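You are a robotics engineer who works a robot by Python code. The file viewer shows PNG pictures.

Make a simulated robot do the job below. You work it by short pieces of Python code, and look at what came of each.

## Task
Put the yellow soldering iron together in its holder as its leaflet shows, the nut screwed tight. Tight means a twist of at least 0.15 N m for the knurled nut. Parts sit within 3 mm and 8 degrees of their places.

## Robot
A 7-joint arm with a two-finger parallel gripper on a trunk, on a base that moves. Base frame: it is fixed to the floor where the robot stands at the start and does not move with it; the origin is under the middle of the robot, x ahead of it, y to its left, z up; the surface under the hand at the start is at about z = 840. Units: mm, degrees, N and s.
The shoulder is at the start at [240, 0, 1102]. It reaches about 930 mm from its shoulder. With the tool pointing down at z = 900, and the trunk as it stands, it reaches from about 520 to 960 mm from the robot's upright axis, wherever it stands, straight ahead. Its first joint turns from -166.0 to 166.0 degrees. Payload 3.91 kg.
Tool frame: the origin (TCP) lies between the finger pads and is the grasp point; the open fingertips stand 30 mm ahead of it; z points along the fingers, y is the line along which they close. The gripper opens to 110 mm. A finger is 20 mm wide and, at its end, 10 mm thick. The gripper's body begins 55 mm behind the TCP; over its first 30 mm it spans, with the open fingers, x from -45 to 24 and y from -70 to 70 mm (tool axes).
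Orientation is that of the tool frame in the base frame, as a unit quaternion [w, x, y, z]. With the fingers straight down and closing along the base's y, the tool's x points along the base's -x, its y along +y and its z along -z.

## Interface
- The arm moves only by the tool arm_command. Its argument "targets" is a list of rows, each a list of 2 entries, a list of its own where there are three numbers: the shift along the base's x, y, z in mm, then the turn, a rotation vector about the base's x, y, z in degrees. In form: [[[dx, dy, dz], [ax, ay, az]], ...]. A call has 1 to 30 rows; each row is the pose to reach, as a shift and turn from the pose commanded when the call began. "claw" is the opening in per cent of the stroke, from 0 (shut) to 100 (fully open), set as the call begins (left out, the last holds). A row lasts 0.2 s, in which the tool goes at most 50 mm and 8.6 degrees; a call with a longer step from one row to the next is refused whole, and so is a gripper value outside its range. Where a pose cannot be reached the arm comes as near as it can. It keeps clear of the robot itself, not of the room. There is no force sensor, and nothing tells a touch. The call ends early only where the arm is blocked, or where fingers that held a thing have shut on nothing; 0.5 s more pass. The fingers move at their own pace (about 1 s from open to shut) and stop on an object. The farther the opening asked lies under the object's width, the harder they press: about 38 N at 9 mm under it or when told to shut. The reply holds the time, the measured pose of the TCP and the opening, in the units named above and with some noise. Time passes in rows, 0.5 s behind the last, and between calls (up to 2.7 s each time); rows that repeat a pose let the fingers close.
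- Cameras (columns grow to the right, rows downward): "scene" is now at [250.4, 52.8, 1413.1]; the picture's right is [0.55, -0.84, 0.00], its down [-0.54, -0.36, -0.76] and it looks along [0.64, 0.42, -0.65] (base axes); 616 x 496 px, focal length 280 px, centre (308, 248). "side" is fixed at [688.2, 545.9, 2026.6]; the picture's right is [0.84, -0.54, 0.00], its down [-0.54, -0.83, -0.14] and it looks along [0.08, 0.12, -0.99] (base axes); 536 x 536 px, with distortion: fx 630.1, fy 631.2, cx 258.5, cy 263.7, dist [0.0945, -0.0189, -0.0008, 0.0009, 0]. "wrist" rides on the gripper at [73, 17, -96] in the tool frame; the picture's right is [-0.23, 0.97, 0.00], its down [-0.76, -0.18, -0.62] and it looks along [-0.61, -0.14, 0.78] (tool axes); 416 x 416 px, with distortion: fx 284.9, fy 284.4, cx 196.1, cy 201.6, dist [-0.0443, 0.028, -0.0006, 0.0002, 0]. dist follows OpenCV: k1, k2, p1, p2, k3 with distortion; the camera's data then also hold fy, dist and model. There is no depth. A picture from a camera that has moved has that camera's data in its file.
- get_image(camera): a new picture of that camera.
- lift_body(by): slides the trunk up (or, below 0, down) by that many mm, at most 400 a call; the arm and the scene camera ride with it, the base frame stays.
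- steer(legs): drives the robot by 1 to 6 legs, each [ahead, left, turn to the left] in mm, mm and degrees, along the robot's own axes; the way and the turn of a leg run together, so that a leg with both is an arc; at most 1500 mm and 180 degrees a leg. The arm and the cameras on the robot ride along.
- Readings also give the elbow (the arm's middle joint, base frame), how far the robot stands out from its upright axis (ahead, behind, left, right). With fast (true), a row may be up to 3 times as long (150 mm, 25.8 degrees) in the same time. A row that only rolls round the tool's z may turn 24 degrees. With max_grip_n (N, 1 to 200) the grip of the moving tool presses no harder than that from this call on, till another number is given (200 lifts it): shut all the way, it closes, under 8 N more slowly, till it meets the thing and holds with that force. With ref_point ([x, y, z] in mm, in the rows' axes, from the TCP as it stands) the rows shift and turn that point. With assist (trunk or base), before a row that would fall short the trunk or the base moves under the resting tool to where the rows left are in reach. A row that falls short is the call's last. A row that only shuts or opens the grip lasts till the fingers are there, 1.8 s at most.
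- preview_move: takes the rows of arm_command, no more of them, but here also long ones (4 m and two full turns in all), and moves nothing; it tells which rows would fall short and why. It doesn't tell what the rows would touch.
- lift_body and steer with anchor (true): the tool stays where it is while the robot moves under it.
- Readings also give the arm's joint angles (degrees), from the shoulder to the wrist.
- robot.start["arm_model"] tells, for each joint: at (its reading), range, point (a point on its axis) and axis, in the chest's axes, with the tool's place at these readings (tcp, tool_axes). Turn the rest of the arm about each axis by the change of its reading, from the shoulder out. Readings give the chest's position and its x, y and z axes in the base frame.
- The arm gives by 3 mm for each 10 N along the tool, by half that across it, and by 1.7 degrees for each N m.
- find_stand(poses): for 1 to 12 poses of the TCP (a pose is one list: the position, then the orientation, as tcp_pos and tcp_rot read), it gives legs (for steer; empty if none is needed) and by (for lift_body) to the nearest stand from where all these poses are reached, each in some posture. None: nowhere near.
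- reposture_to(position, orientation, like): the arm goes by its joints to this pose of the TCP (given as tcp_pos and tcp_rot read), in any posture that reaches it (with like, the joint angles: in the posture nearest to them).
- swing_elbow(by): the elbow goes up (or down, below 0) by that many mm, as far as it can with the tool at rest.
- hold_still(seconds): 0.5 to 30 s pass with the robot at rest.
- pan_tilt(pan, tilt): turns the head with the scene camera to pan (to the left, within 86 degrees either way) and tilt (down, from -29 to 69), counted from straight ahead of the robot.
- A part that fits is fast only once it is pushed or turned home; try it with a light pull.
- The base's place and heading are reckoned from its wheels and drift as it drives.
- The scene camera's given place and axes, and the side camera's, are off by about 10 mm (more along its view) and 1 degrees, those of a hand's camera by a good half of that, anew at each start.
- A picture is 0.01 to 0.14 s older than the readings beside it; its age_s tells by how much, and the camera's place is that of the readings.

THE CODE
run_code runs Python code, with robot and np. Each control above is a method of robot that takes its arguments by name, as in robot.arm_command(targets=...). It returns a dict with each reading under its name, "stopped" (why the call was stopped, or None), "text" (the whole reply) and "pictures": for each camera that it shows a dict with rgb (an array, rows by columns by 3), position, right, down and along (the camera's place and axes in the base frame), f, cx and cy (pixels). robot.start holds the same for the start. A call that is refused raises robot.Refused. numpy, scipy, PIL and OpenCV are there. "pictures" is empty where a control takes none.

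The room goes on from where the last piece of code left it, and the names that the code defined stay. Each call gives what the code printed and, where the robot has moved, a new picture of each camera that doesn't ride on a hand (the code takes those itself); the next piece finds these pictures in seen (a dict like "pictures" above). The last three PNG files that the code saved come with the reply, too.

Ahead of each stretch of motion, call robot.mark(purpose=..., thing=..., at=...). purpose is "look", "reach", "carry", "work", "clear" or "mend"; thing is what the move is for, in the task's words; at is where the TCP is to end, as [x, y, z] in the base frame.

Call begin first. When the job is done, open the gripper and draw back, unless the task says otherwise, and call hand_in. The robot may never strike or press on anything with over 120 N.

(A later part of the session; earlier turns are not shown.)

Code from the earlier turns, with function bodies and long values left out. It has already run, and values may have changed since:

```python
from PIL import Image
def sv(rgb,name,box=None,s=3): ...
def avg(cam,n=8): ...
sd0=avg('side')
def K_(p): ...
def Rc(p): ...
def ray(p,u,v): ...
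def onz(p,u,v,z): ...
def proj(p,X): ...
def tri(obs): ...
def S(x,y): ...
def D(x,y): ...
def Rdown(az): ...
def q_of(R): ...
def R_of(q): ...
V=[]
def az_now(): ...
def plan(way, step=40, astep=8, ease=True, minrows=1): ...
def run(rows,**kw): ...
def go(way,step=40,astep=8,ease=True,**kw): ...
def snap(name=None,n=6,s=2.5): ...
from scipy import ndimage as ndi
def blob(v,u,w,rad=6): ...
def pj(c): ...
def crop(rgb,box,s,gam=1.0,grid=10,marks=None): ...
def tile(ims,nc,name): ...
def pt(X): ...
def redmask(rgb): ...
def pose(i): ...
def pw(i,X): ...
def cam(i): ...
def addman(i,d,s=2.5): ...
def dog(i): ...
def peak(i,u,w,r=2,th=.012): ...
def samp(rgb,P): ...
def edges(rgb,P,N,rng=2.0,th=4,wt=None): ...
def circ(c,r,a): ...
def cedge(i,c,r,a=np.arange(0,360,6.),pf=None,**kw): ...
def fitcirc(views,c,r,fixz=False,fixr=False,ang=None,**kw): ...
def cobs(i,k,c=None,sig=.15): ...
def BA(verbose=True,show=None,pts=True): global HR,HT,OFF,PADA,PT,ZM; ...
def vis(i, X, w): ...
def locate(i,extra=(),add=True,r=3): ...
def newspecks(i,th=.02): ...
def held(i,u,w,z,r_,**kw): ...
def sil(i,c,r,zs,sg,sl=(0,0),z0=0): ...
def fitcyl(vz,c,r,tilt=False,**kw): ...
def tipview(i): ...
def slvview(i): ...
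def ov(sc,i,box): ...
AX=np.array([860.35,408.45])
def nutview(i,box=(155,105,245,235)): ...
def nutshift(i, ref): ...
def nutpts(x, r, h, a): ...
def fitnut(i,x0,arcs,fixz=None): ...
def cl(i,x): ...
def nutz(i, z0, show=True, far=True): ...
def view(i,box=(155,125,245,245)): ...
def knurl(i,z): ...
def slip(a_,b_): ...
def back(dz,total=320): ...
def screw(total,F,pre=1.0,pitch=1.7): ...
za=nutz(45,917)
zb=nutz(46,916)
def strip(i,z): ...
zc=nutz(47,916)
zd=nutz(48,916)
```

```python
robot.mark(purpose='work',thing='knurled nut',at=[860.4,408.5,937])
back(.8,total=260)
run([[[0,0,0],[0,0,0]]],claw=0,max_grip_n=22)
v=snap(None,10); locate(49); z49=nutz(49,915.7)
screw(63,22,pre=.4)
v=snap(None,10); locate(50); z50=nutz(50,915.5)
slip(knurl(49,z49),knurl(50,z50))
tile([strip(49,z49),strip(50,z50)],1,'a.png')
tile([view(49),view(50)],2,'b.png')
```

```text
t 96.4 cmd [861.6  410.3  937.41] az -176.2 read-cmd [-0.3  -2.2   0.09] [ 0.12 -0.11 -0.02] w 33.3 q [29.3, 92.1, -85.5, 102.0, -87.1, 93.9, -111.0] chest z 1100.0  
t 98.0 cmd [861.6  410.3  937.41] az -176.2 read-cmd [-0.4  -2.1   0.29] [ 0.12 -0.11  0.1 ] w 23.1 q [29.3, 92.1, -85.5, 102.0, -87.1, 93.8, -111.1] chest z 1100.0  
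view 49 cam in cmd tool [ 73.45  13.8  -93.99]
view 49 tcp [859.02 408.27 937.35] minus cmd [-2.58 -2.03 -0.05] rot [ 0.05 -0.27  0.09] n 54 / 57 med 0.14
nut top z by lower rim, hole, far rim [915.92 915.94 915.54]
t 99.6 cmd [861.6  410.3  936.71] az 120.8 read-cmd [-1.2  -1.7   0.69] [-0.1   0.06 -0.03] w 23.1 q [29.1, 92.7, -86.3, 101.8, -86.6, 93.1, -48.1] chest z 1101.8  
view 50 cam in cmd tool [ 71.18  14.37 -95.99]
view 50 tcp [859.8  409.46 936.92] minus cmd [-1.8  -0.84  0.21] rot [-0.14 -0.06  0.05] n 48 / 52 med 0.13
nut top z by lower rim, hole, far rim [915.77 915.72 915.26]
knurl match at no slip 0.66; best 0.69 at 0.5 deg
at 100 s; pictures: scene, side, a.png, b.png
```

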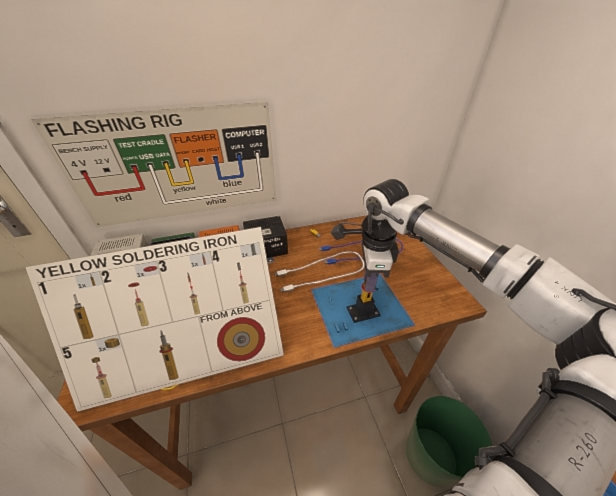

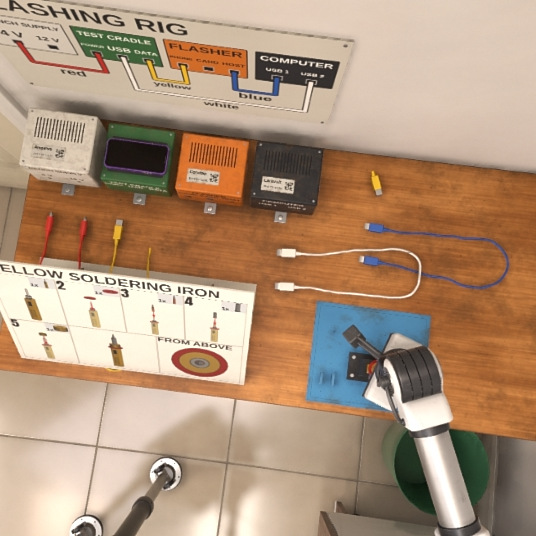

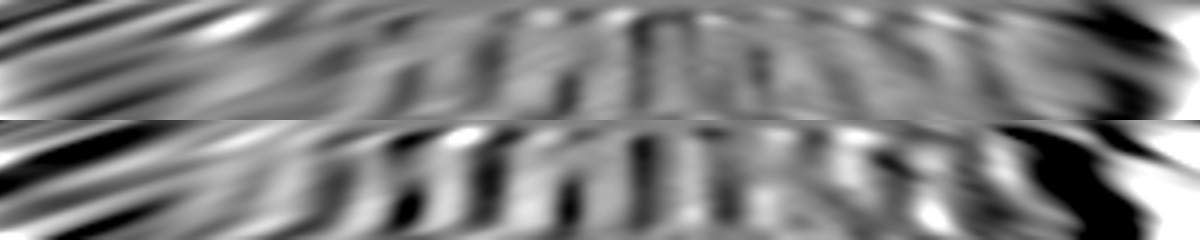

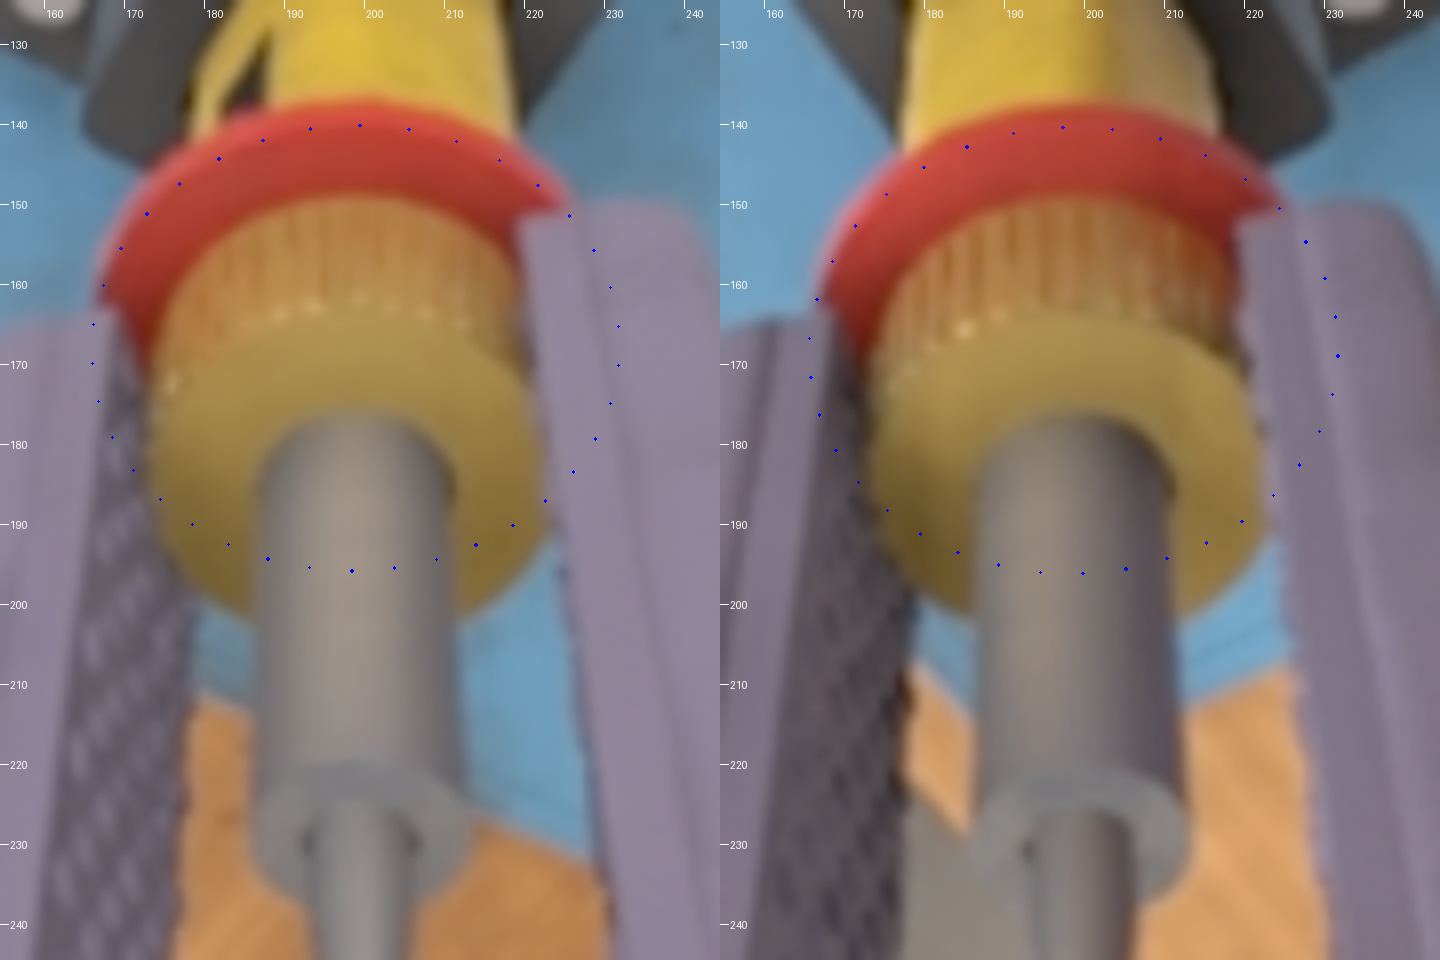

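```python
screw(74,22,pre=0)
v=snap(None,10); locate(51); z51=nutz(51,915.3)
slip(knurl(50,z50),knurl(51,z51))
tile([strip(49,z49),strip(50,z50),strip(51,z51)],1,'a.png')
tile([view(50),view(51)],2,'b.png')
```

```text
t 101.1 cmd [861.6  410.3  936.36] az 46.8 read-cmd [-0.8  -1.6   0.74] [0.   0.   0.38] w 23.1 q [29.1, 94.2, -87.7, 101.7, -85.4, 91.5, 25.4] chest z 1102.6  
view 51 cam in cmd tool [ 71.49  16.82 -96.64]
view 51 tcp [861.15 409.2  936.97] minus cmd [-0.45 -1.1   0.62] rot [-0.07  0.01  0.48] n 52 / 54 med 0.10
nut top z by lower rim, hole, far rim [915.83 915.8  915.79]
knurl match at no slip 0.42; best 0.87 at 49.5 deg
at 101 s; pictures: scene, side, a.png, b.png
```

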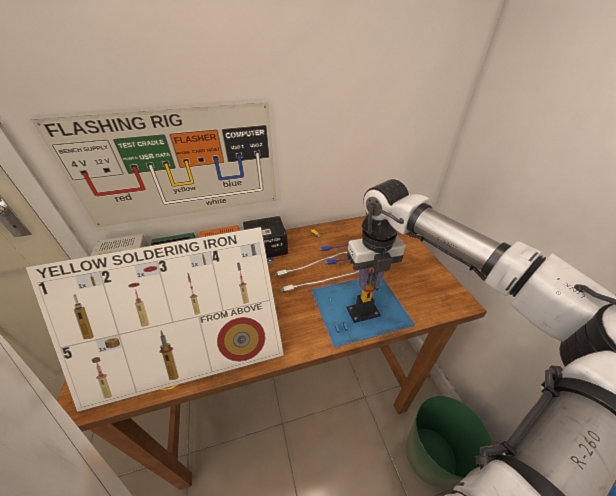

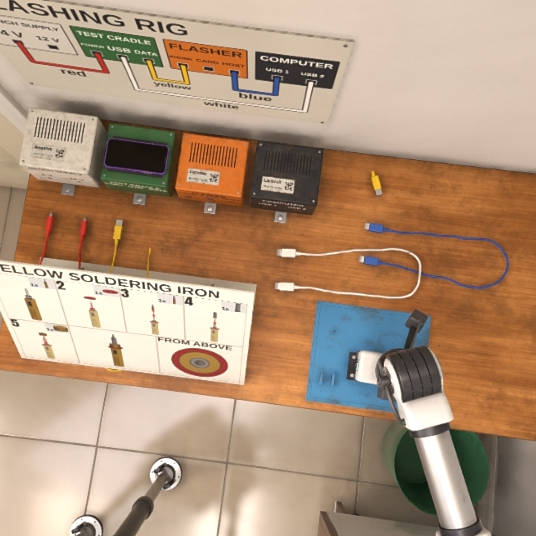

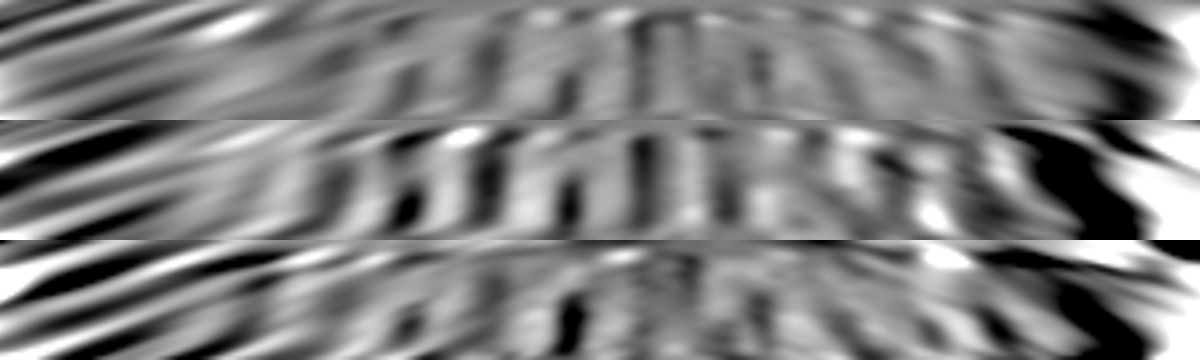

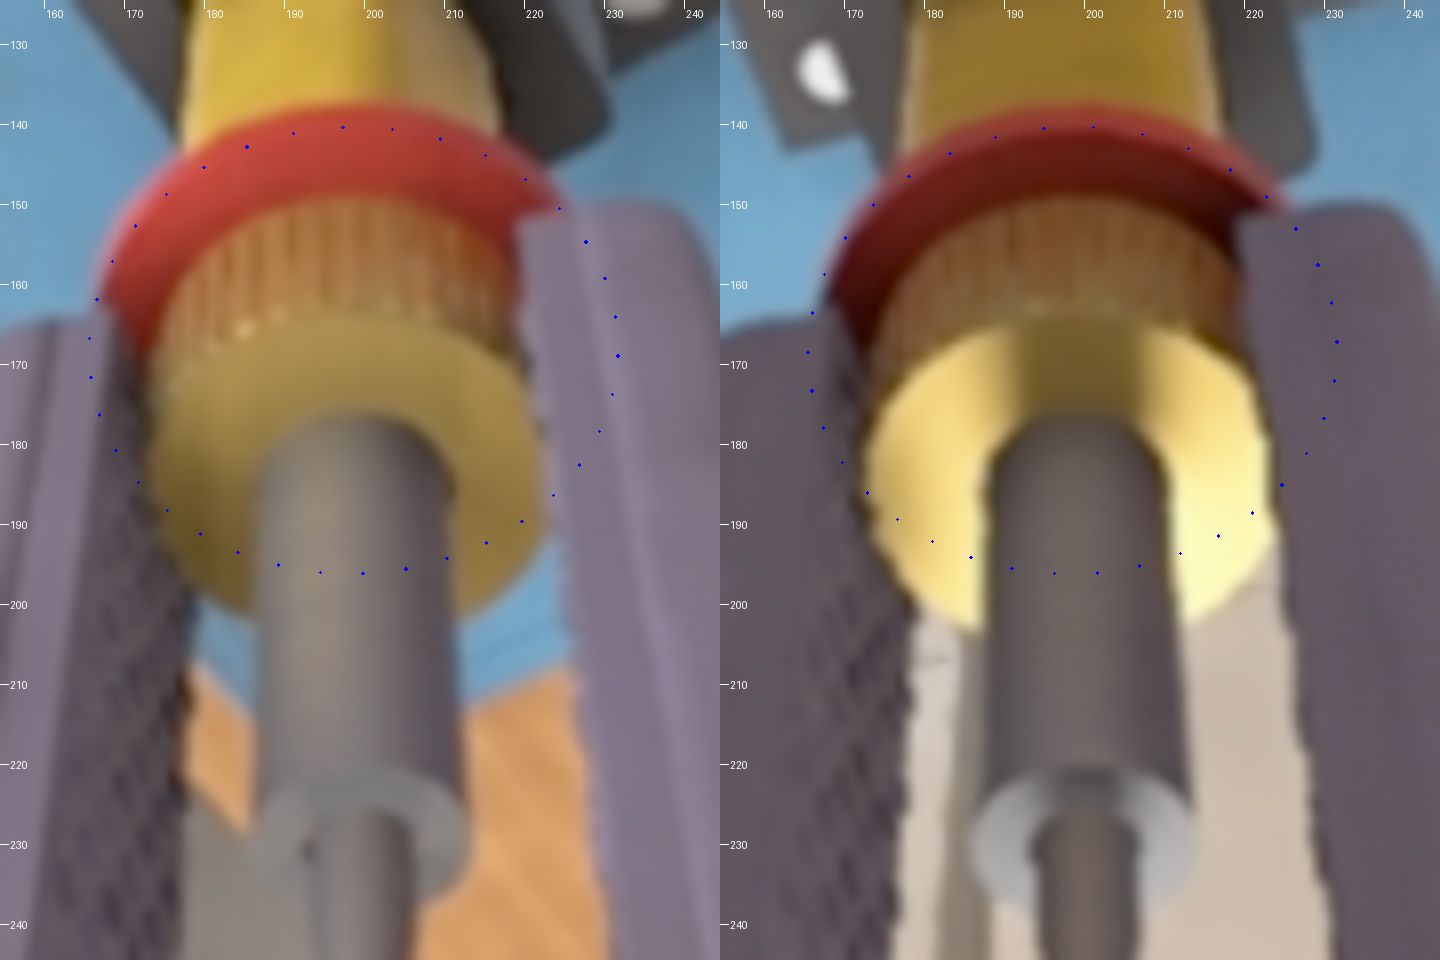

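```python
r=run([[[0,0,0],[0,0,-t]] for t in (3.,7.,11.,14.)])
v=snap(None,10); locate(52); z52=nutz(52,915.6)
slip(knurl(51,z51),knurl(52,z52))
tile([strip(50,z50),strip(51,z51),strip(52,z52)],1,'a.png')
tile([view(51,(145,95,255,245)),view(52,(145,95,255,245))],2,'b.png')
```

```text
t 102.2 cmd [861.6  410.3  936.36] az 32.8 read-cmd [-0.8  -1.7   0.74] [-0.14  0.08  0.66] w 23.1 q [29.2, 94.7, -88.0, 101.7, -85.0, 91.0, 39.0] chest z 1102.5  
view 52 cam in cmd tool [ 71.81  17.61 -96.64]
view 52 tcp [861.11 408.68 936.83] minus cmd [-0.49 -1.62  0.48] rot [ 0.02 -0.07  0.71] n 50 / 55 med 0.09
nut top z by lower rim, hole, far rim [916.   915.99 915.9 ]
knurl match at no slip 0.61; best 0.62 at -0.5 deg
at 102 s; pictures: scene, side, a.png, b.png
```

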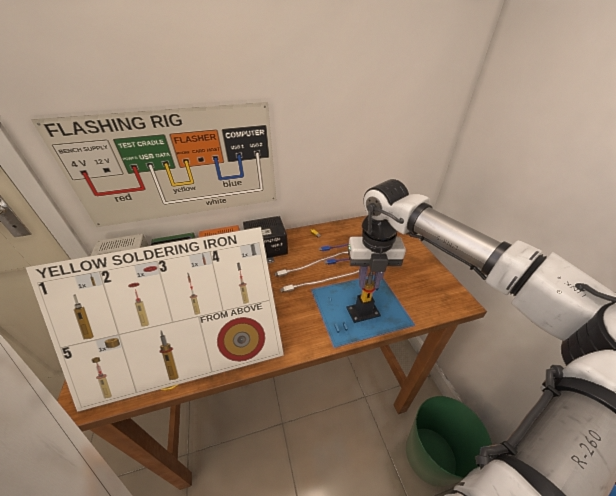

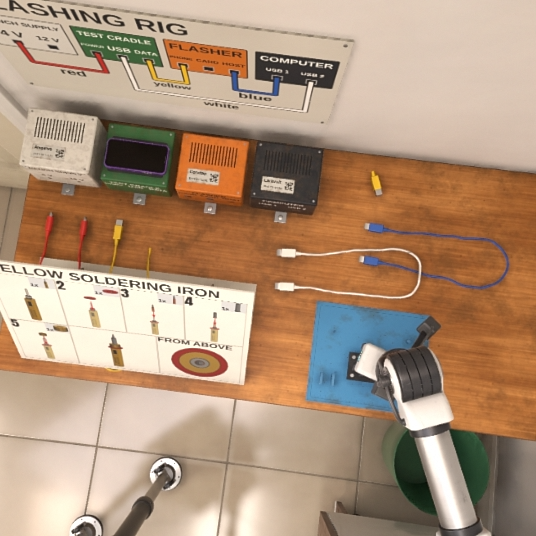

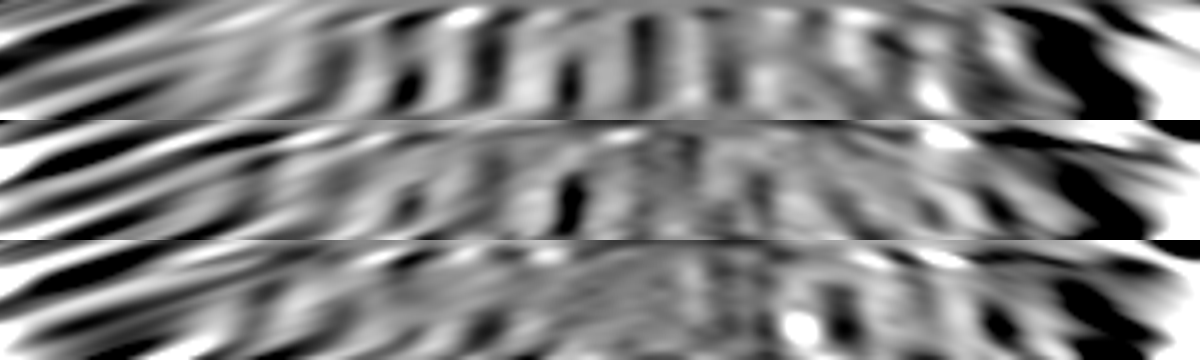

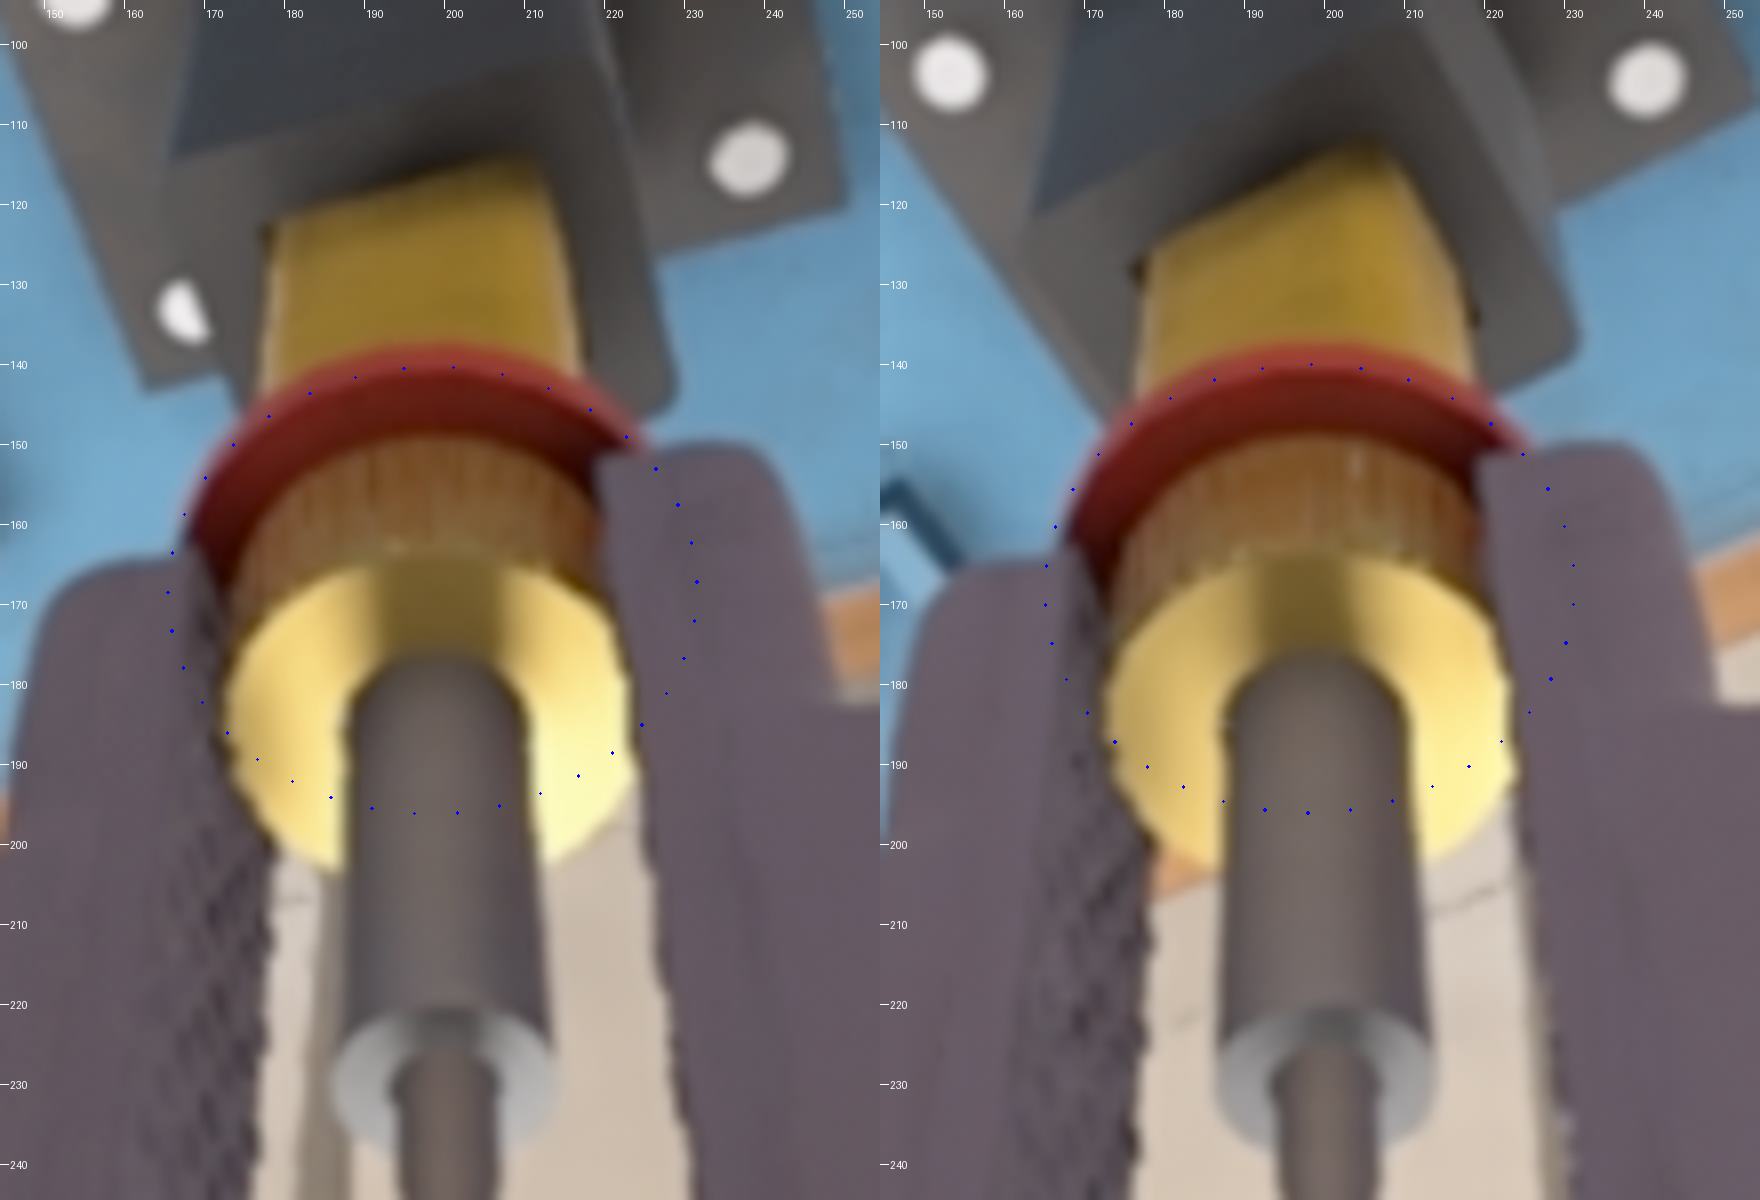

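```python
robot.mark(purpose='clear',thing='knurled nut',at=[861,409,1045])
run([[[0,0,0],[0,0,0]]],claw=60)
v=snap(None,8); locate(53); nutz(53,915.6)
go([([861.6,410.3,1045],0)],step=32)
v=snap('a.png',8); locate(54); nutz(54,915.6)
print('ring',fitcirc([54],[*AX,902.3],17,wt=[-1,1,1],fixz=True,ang=np.r_[np.arange(-110,-40,5.),np.arange(45,111,5.)]))
s_=avg('scene',8)
tile([crop(V[54]['rgb'],(165,60,230,150),10,.8,marks=[(pw(54,circ([*AX,902.3],16.8,np.arange(0,360,10.))),'blue'),(pw(54,circ([*AX,945.2],5.5,np.arange(0,360,20.))),'blue'),(pw(54,[PT['apex']]),'blue')]),crop(s_['rgb'],(340,255,390,325),13,.8)],2,'b.png')
d_=avg('side',6); tile([Image.fromarray(sd0['rgb']),Image.fromarray(d_['rgb'])],2,'c.png')
```

```text
t 103.4 cmd [861.6  410.3  936.36] az 32.8 read-cmd [-0.7  -1.7   0.74] [-0.14  0.08  0.19] w 65.8 q [29.2, 94.7, -88.0, 101.7, -85.0, 91.0, 39.5] chest z 1102.5  
view 53 cam in cmd tool [ 71.61  17.36 -96.64]
view 53 tcp [861.05 408.74 936.81] minus cmd [-0.55 -1.56  0.45] rot [-0.02 -0.1   0.19] n 51 / 52 med 0.11
nut top z by lower rim, hole, far rim [915.94 915.82 915.73]
t 104.9 cmd [ 861.6  410.3 1045. ] az 32.8 read-cmd [-0.4 -1.2  0.8] [0.   0.   0.19] w 65.8 q [28.4, 102.8, -79.4, 97.3, -75.8, 98.6, 38.0] chest z 1102.4  
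view 54 cam in cmd tool [ 70.6   16.35 -96.3 ]
view 54 tcp [ 860.93  409.22 1044.91] minus cmd [-0.67 -1.08 -0.09] rot [-0.02  0.03  0.22] n 44 / 46 med 0.13
nut top z by lower rim, hole, far rim [915.66 915.93 915.62]
ring (array([860.34, 408.26, 902.3 ,  16.69]), 0.11, 28)
at 105 s; pictures: scene, side, a.png, b.png, c.png
```

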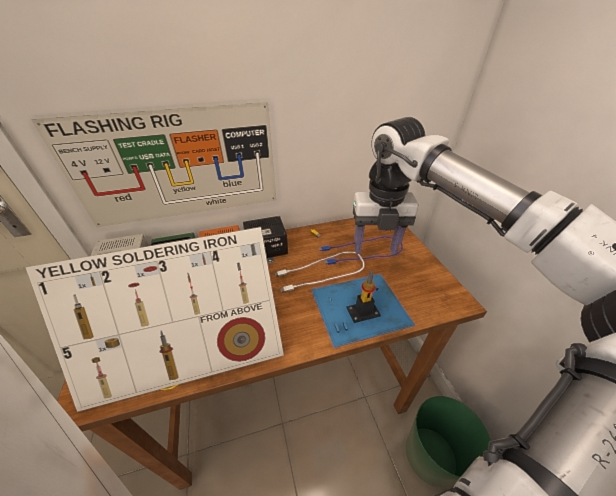

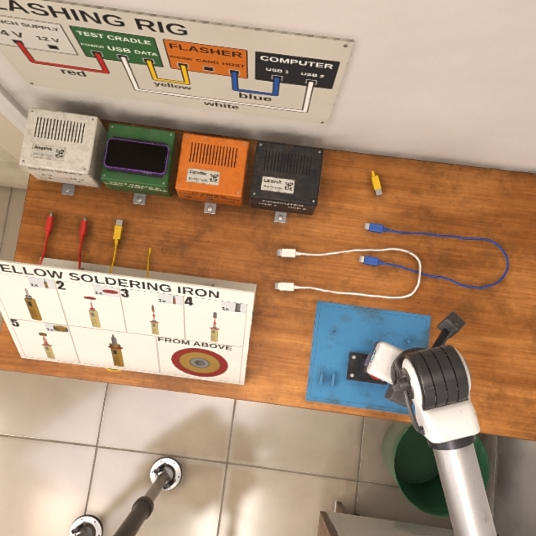

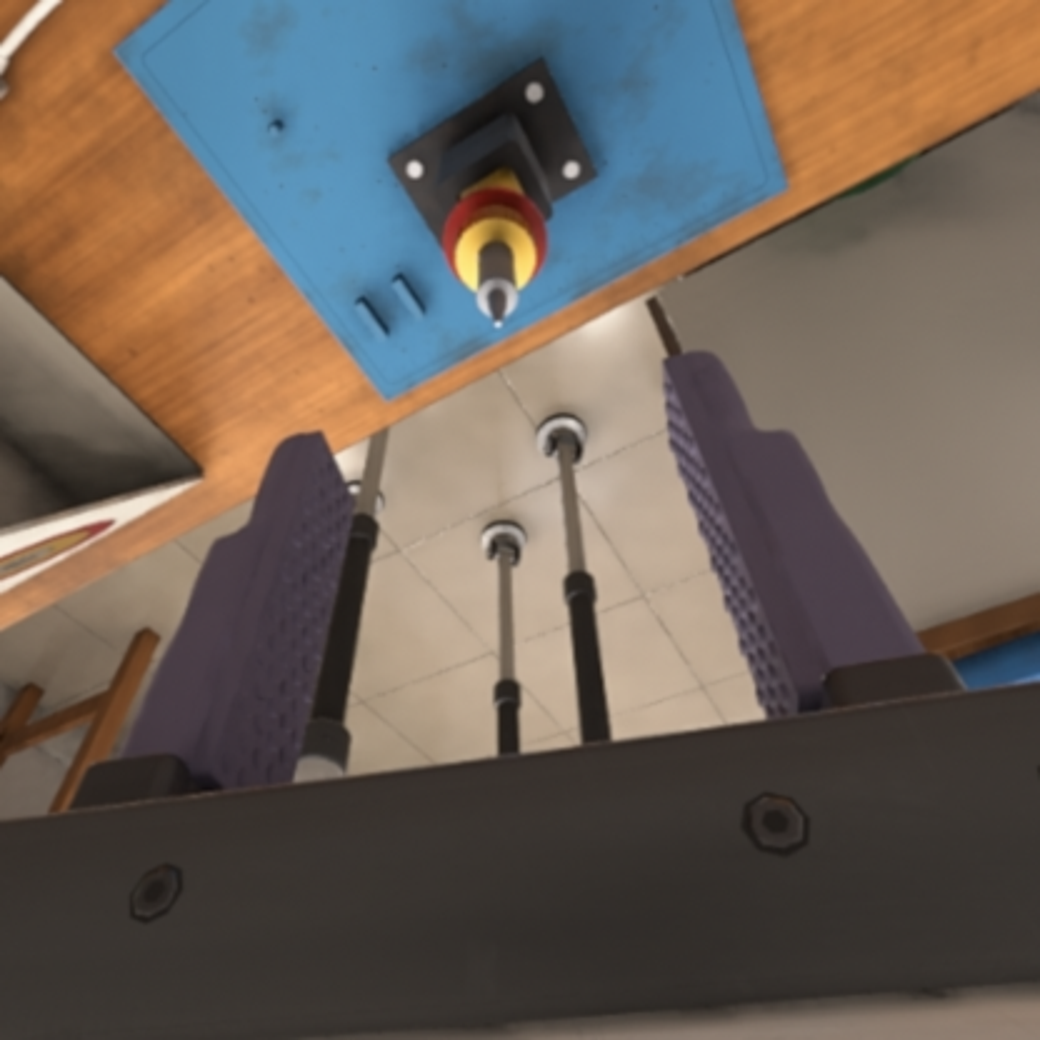

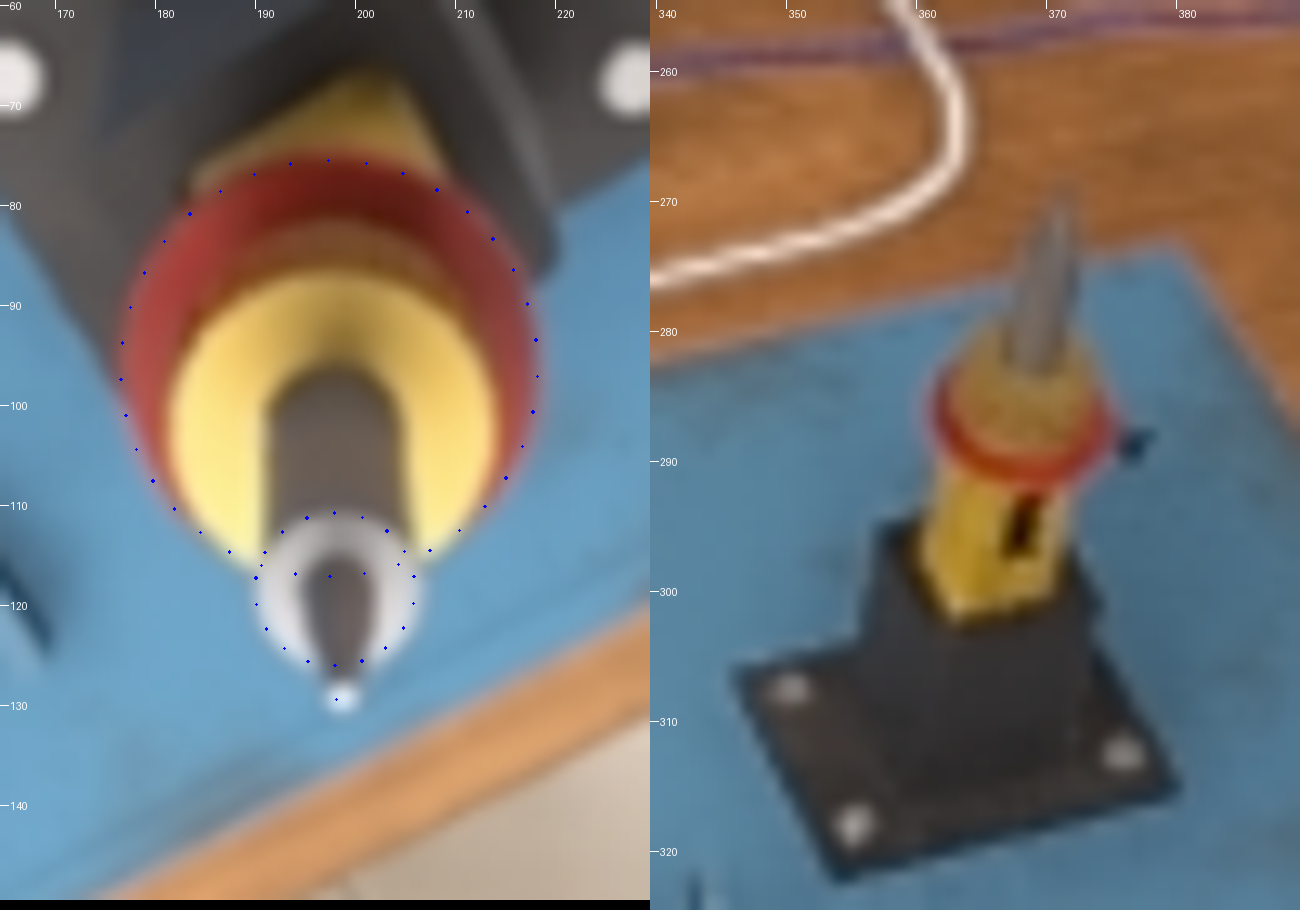

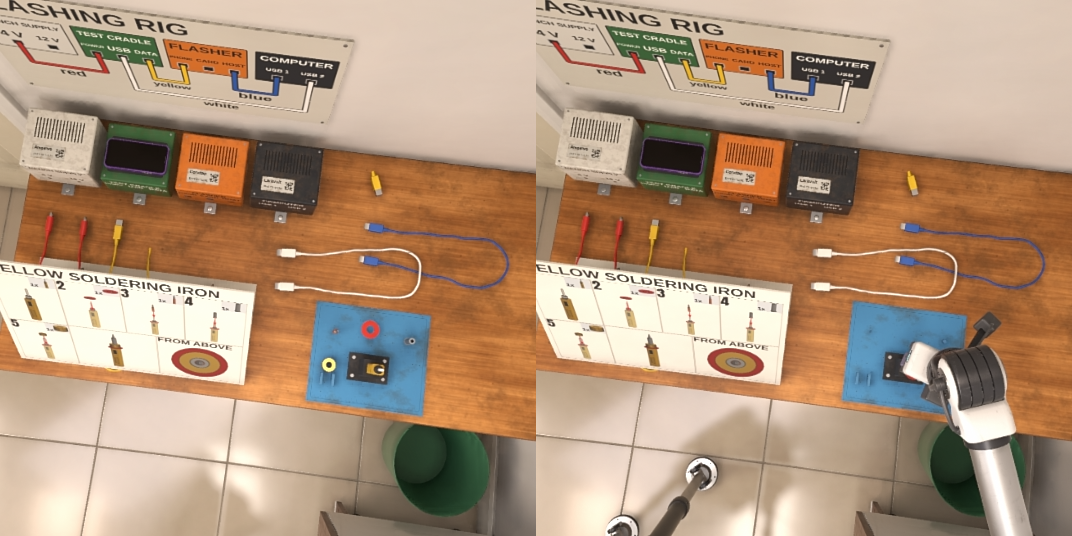

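Request:
hand_in()

```text
Handed in.
```

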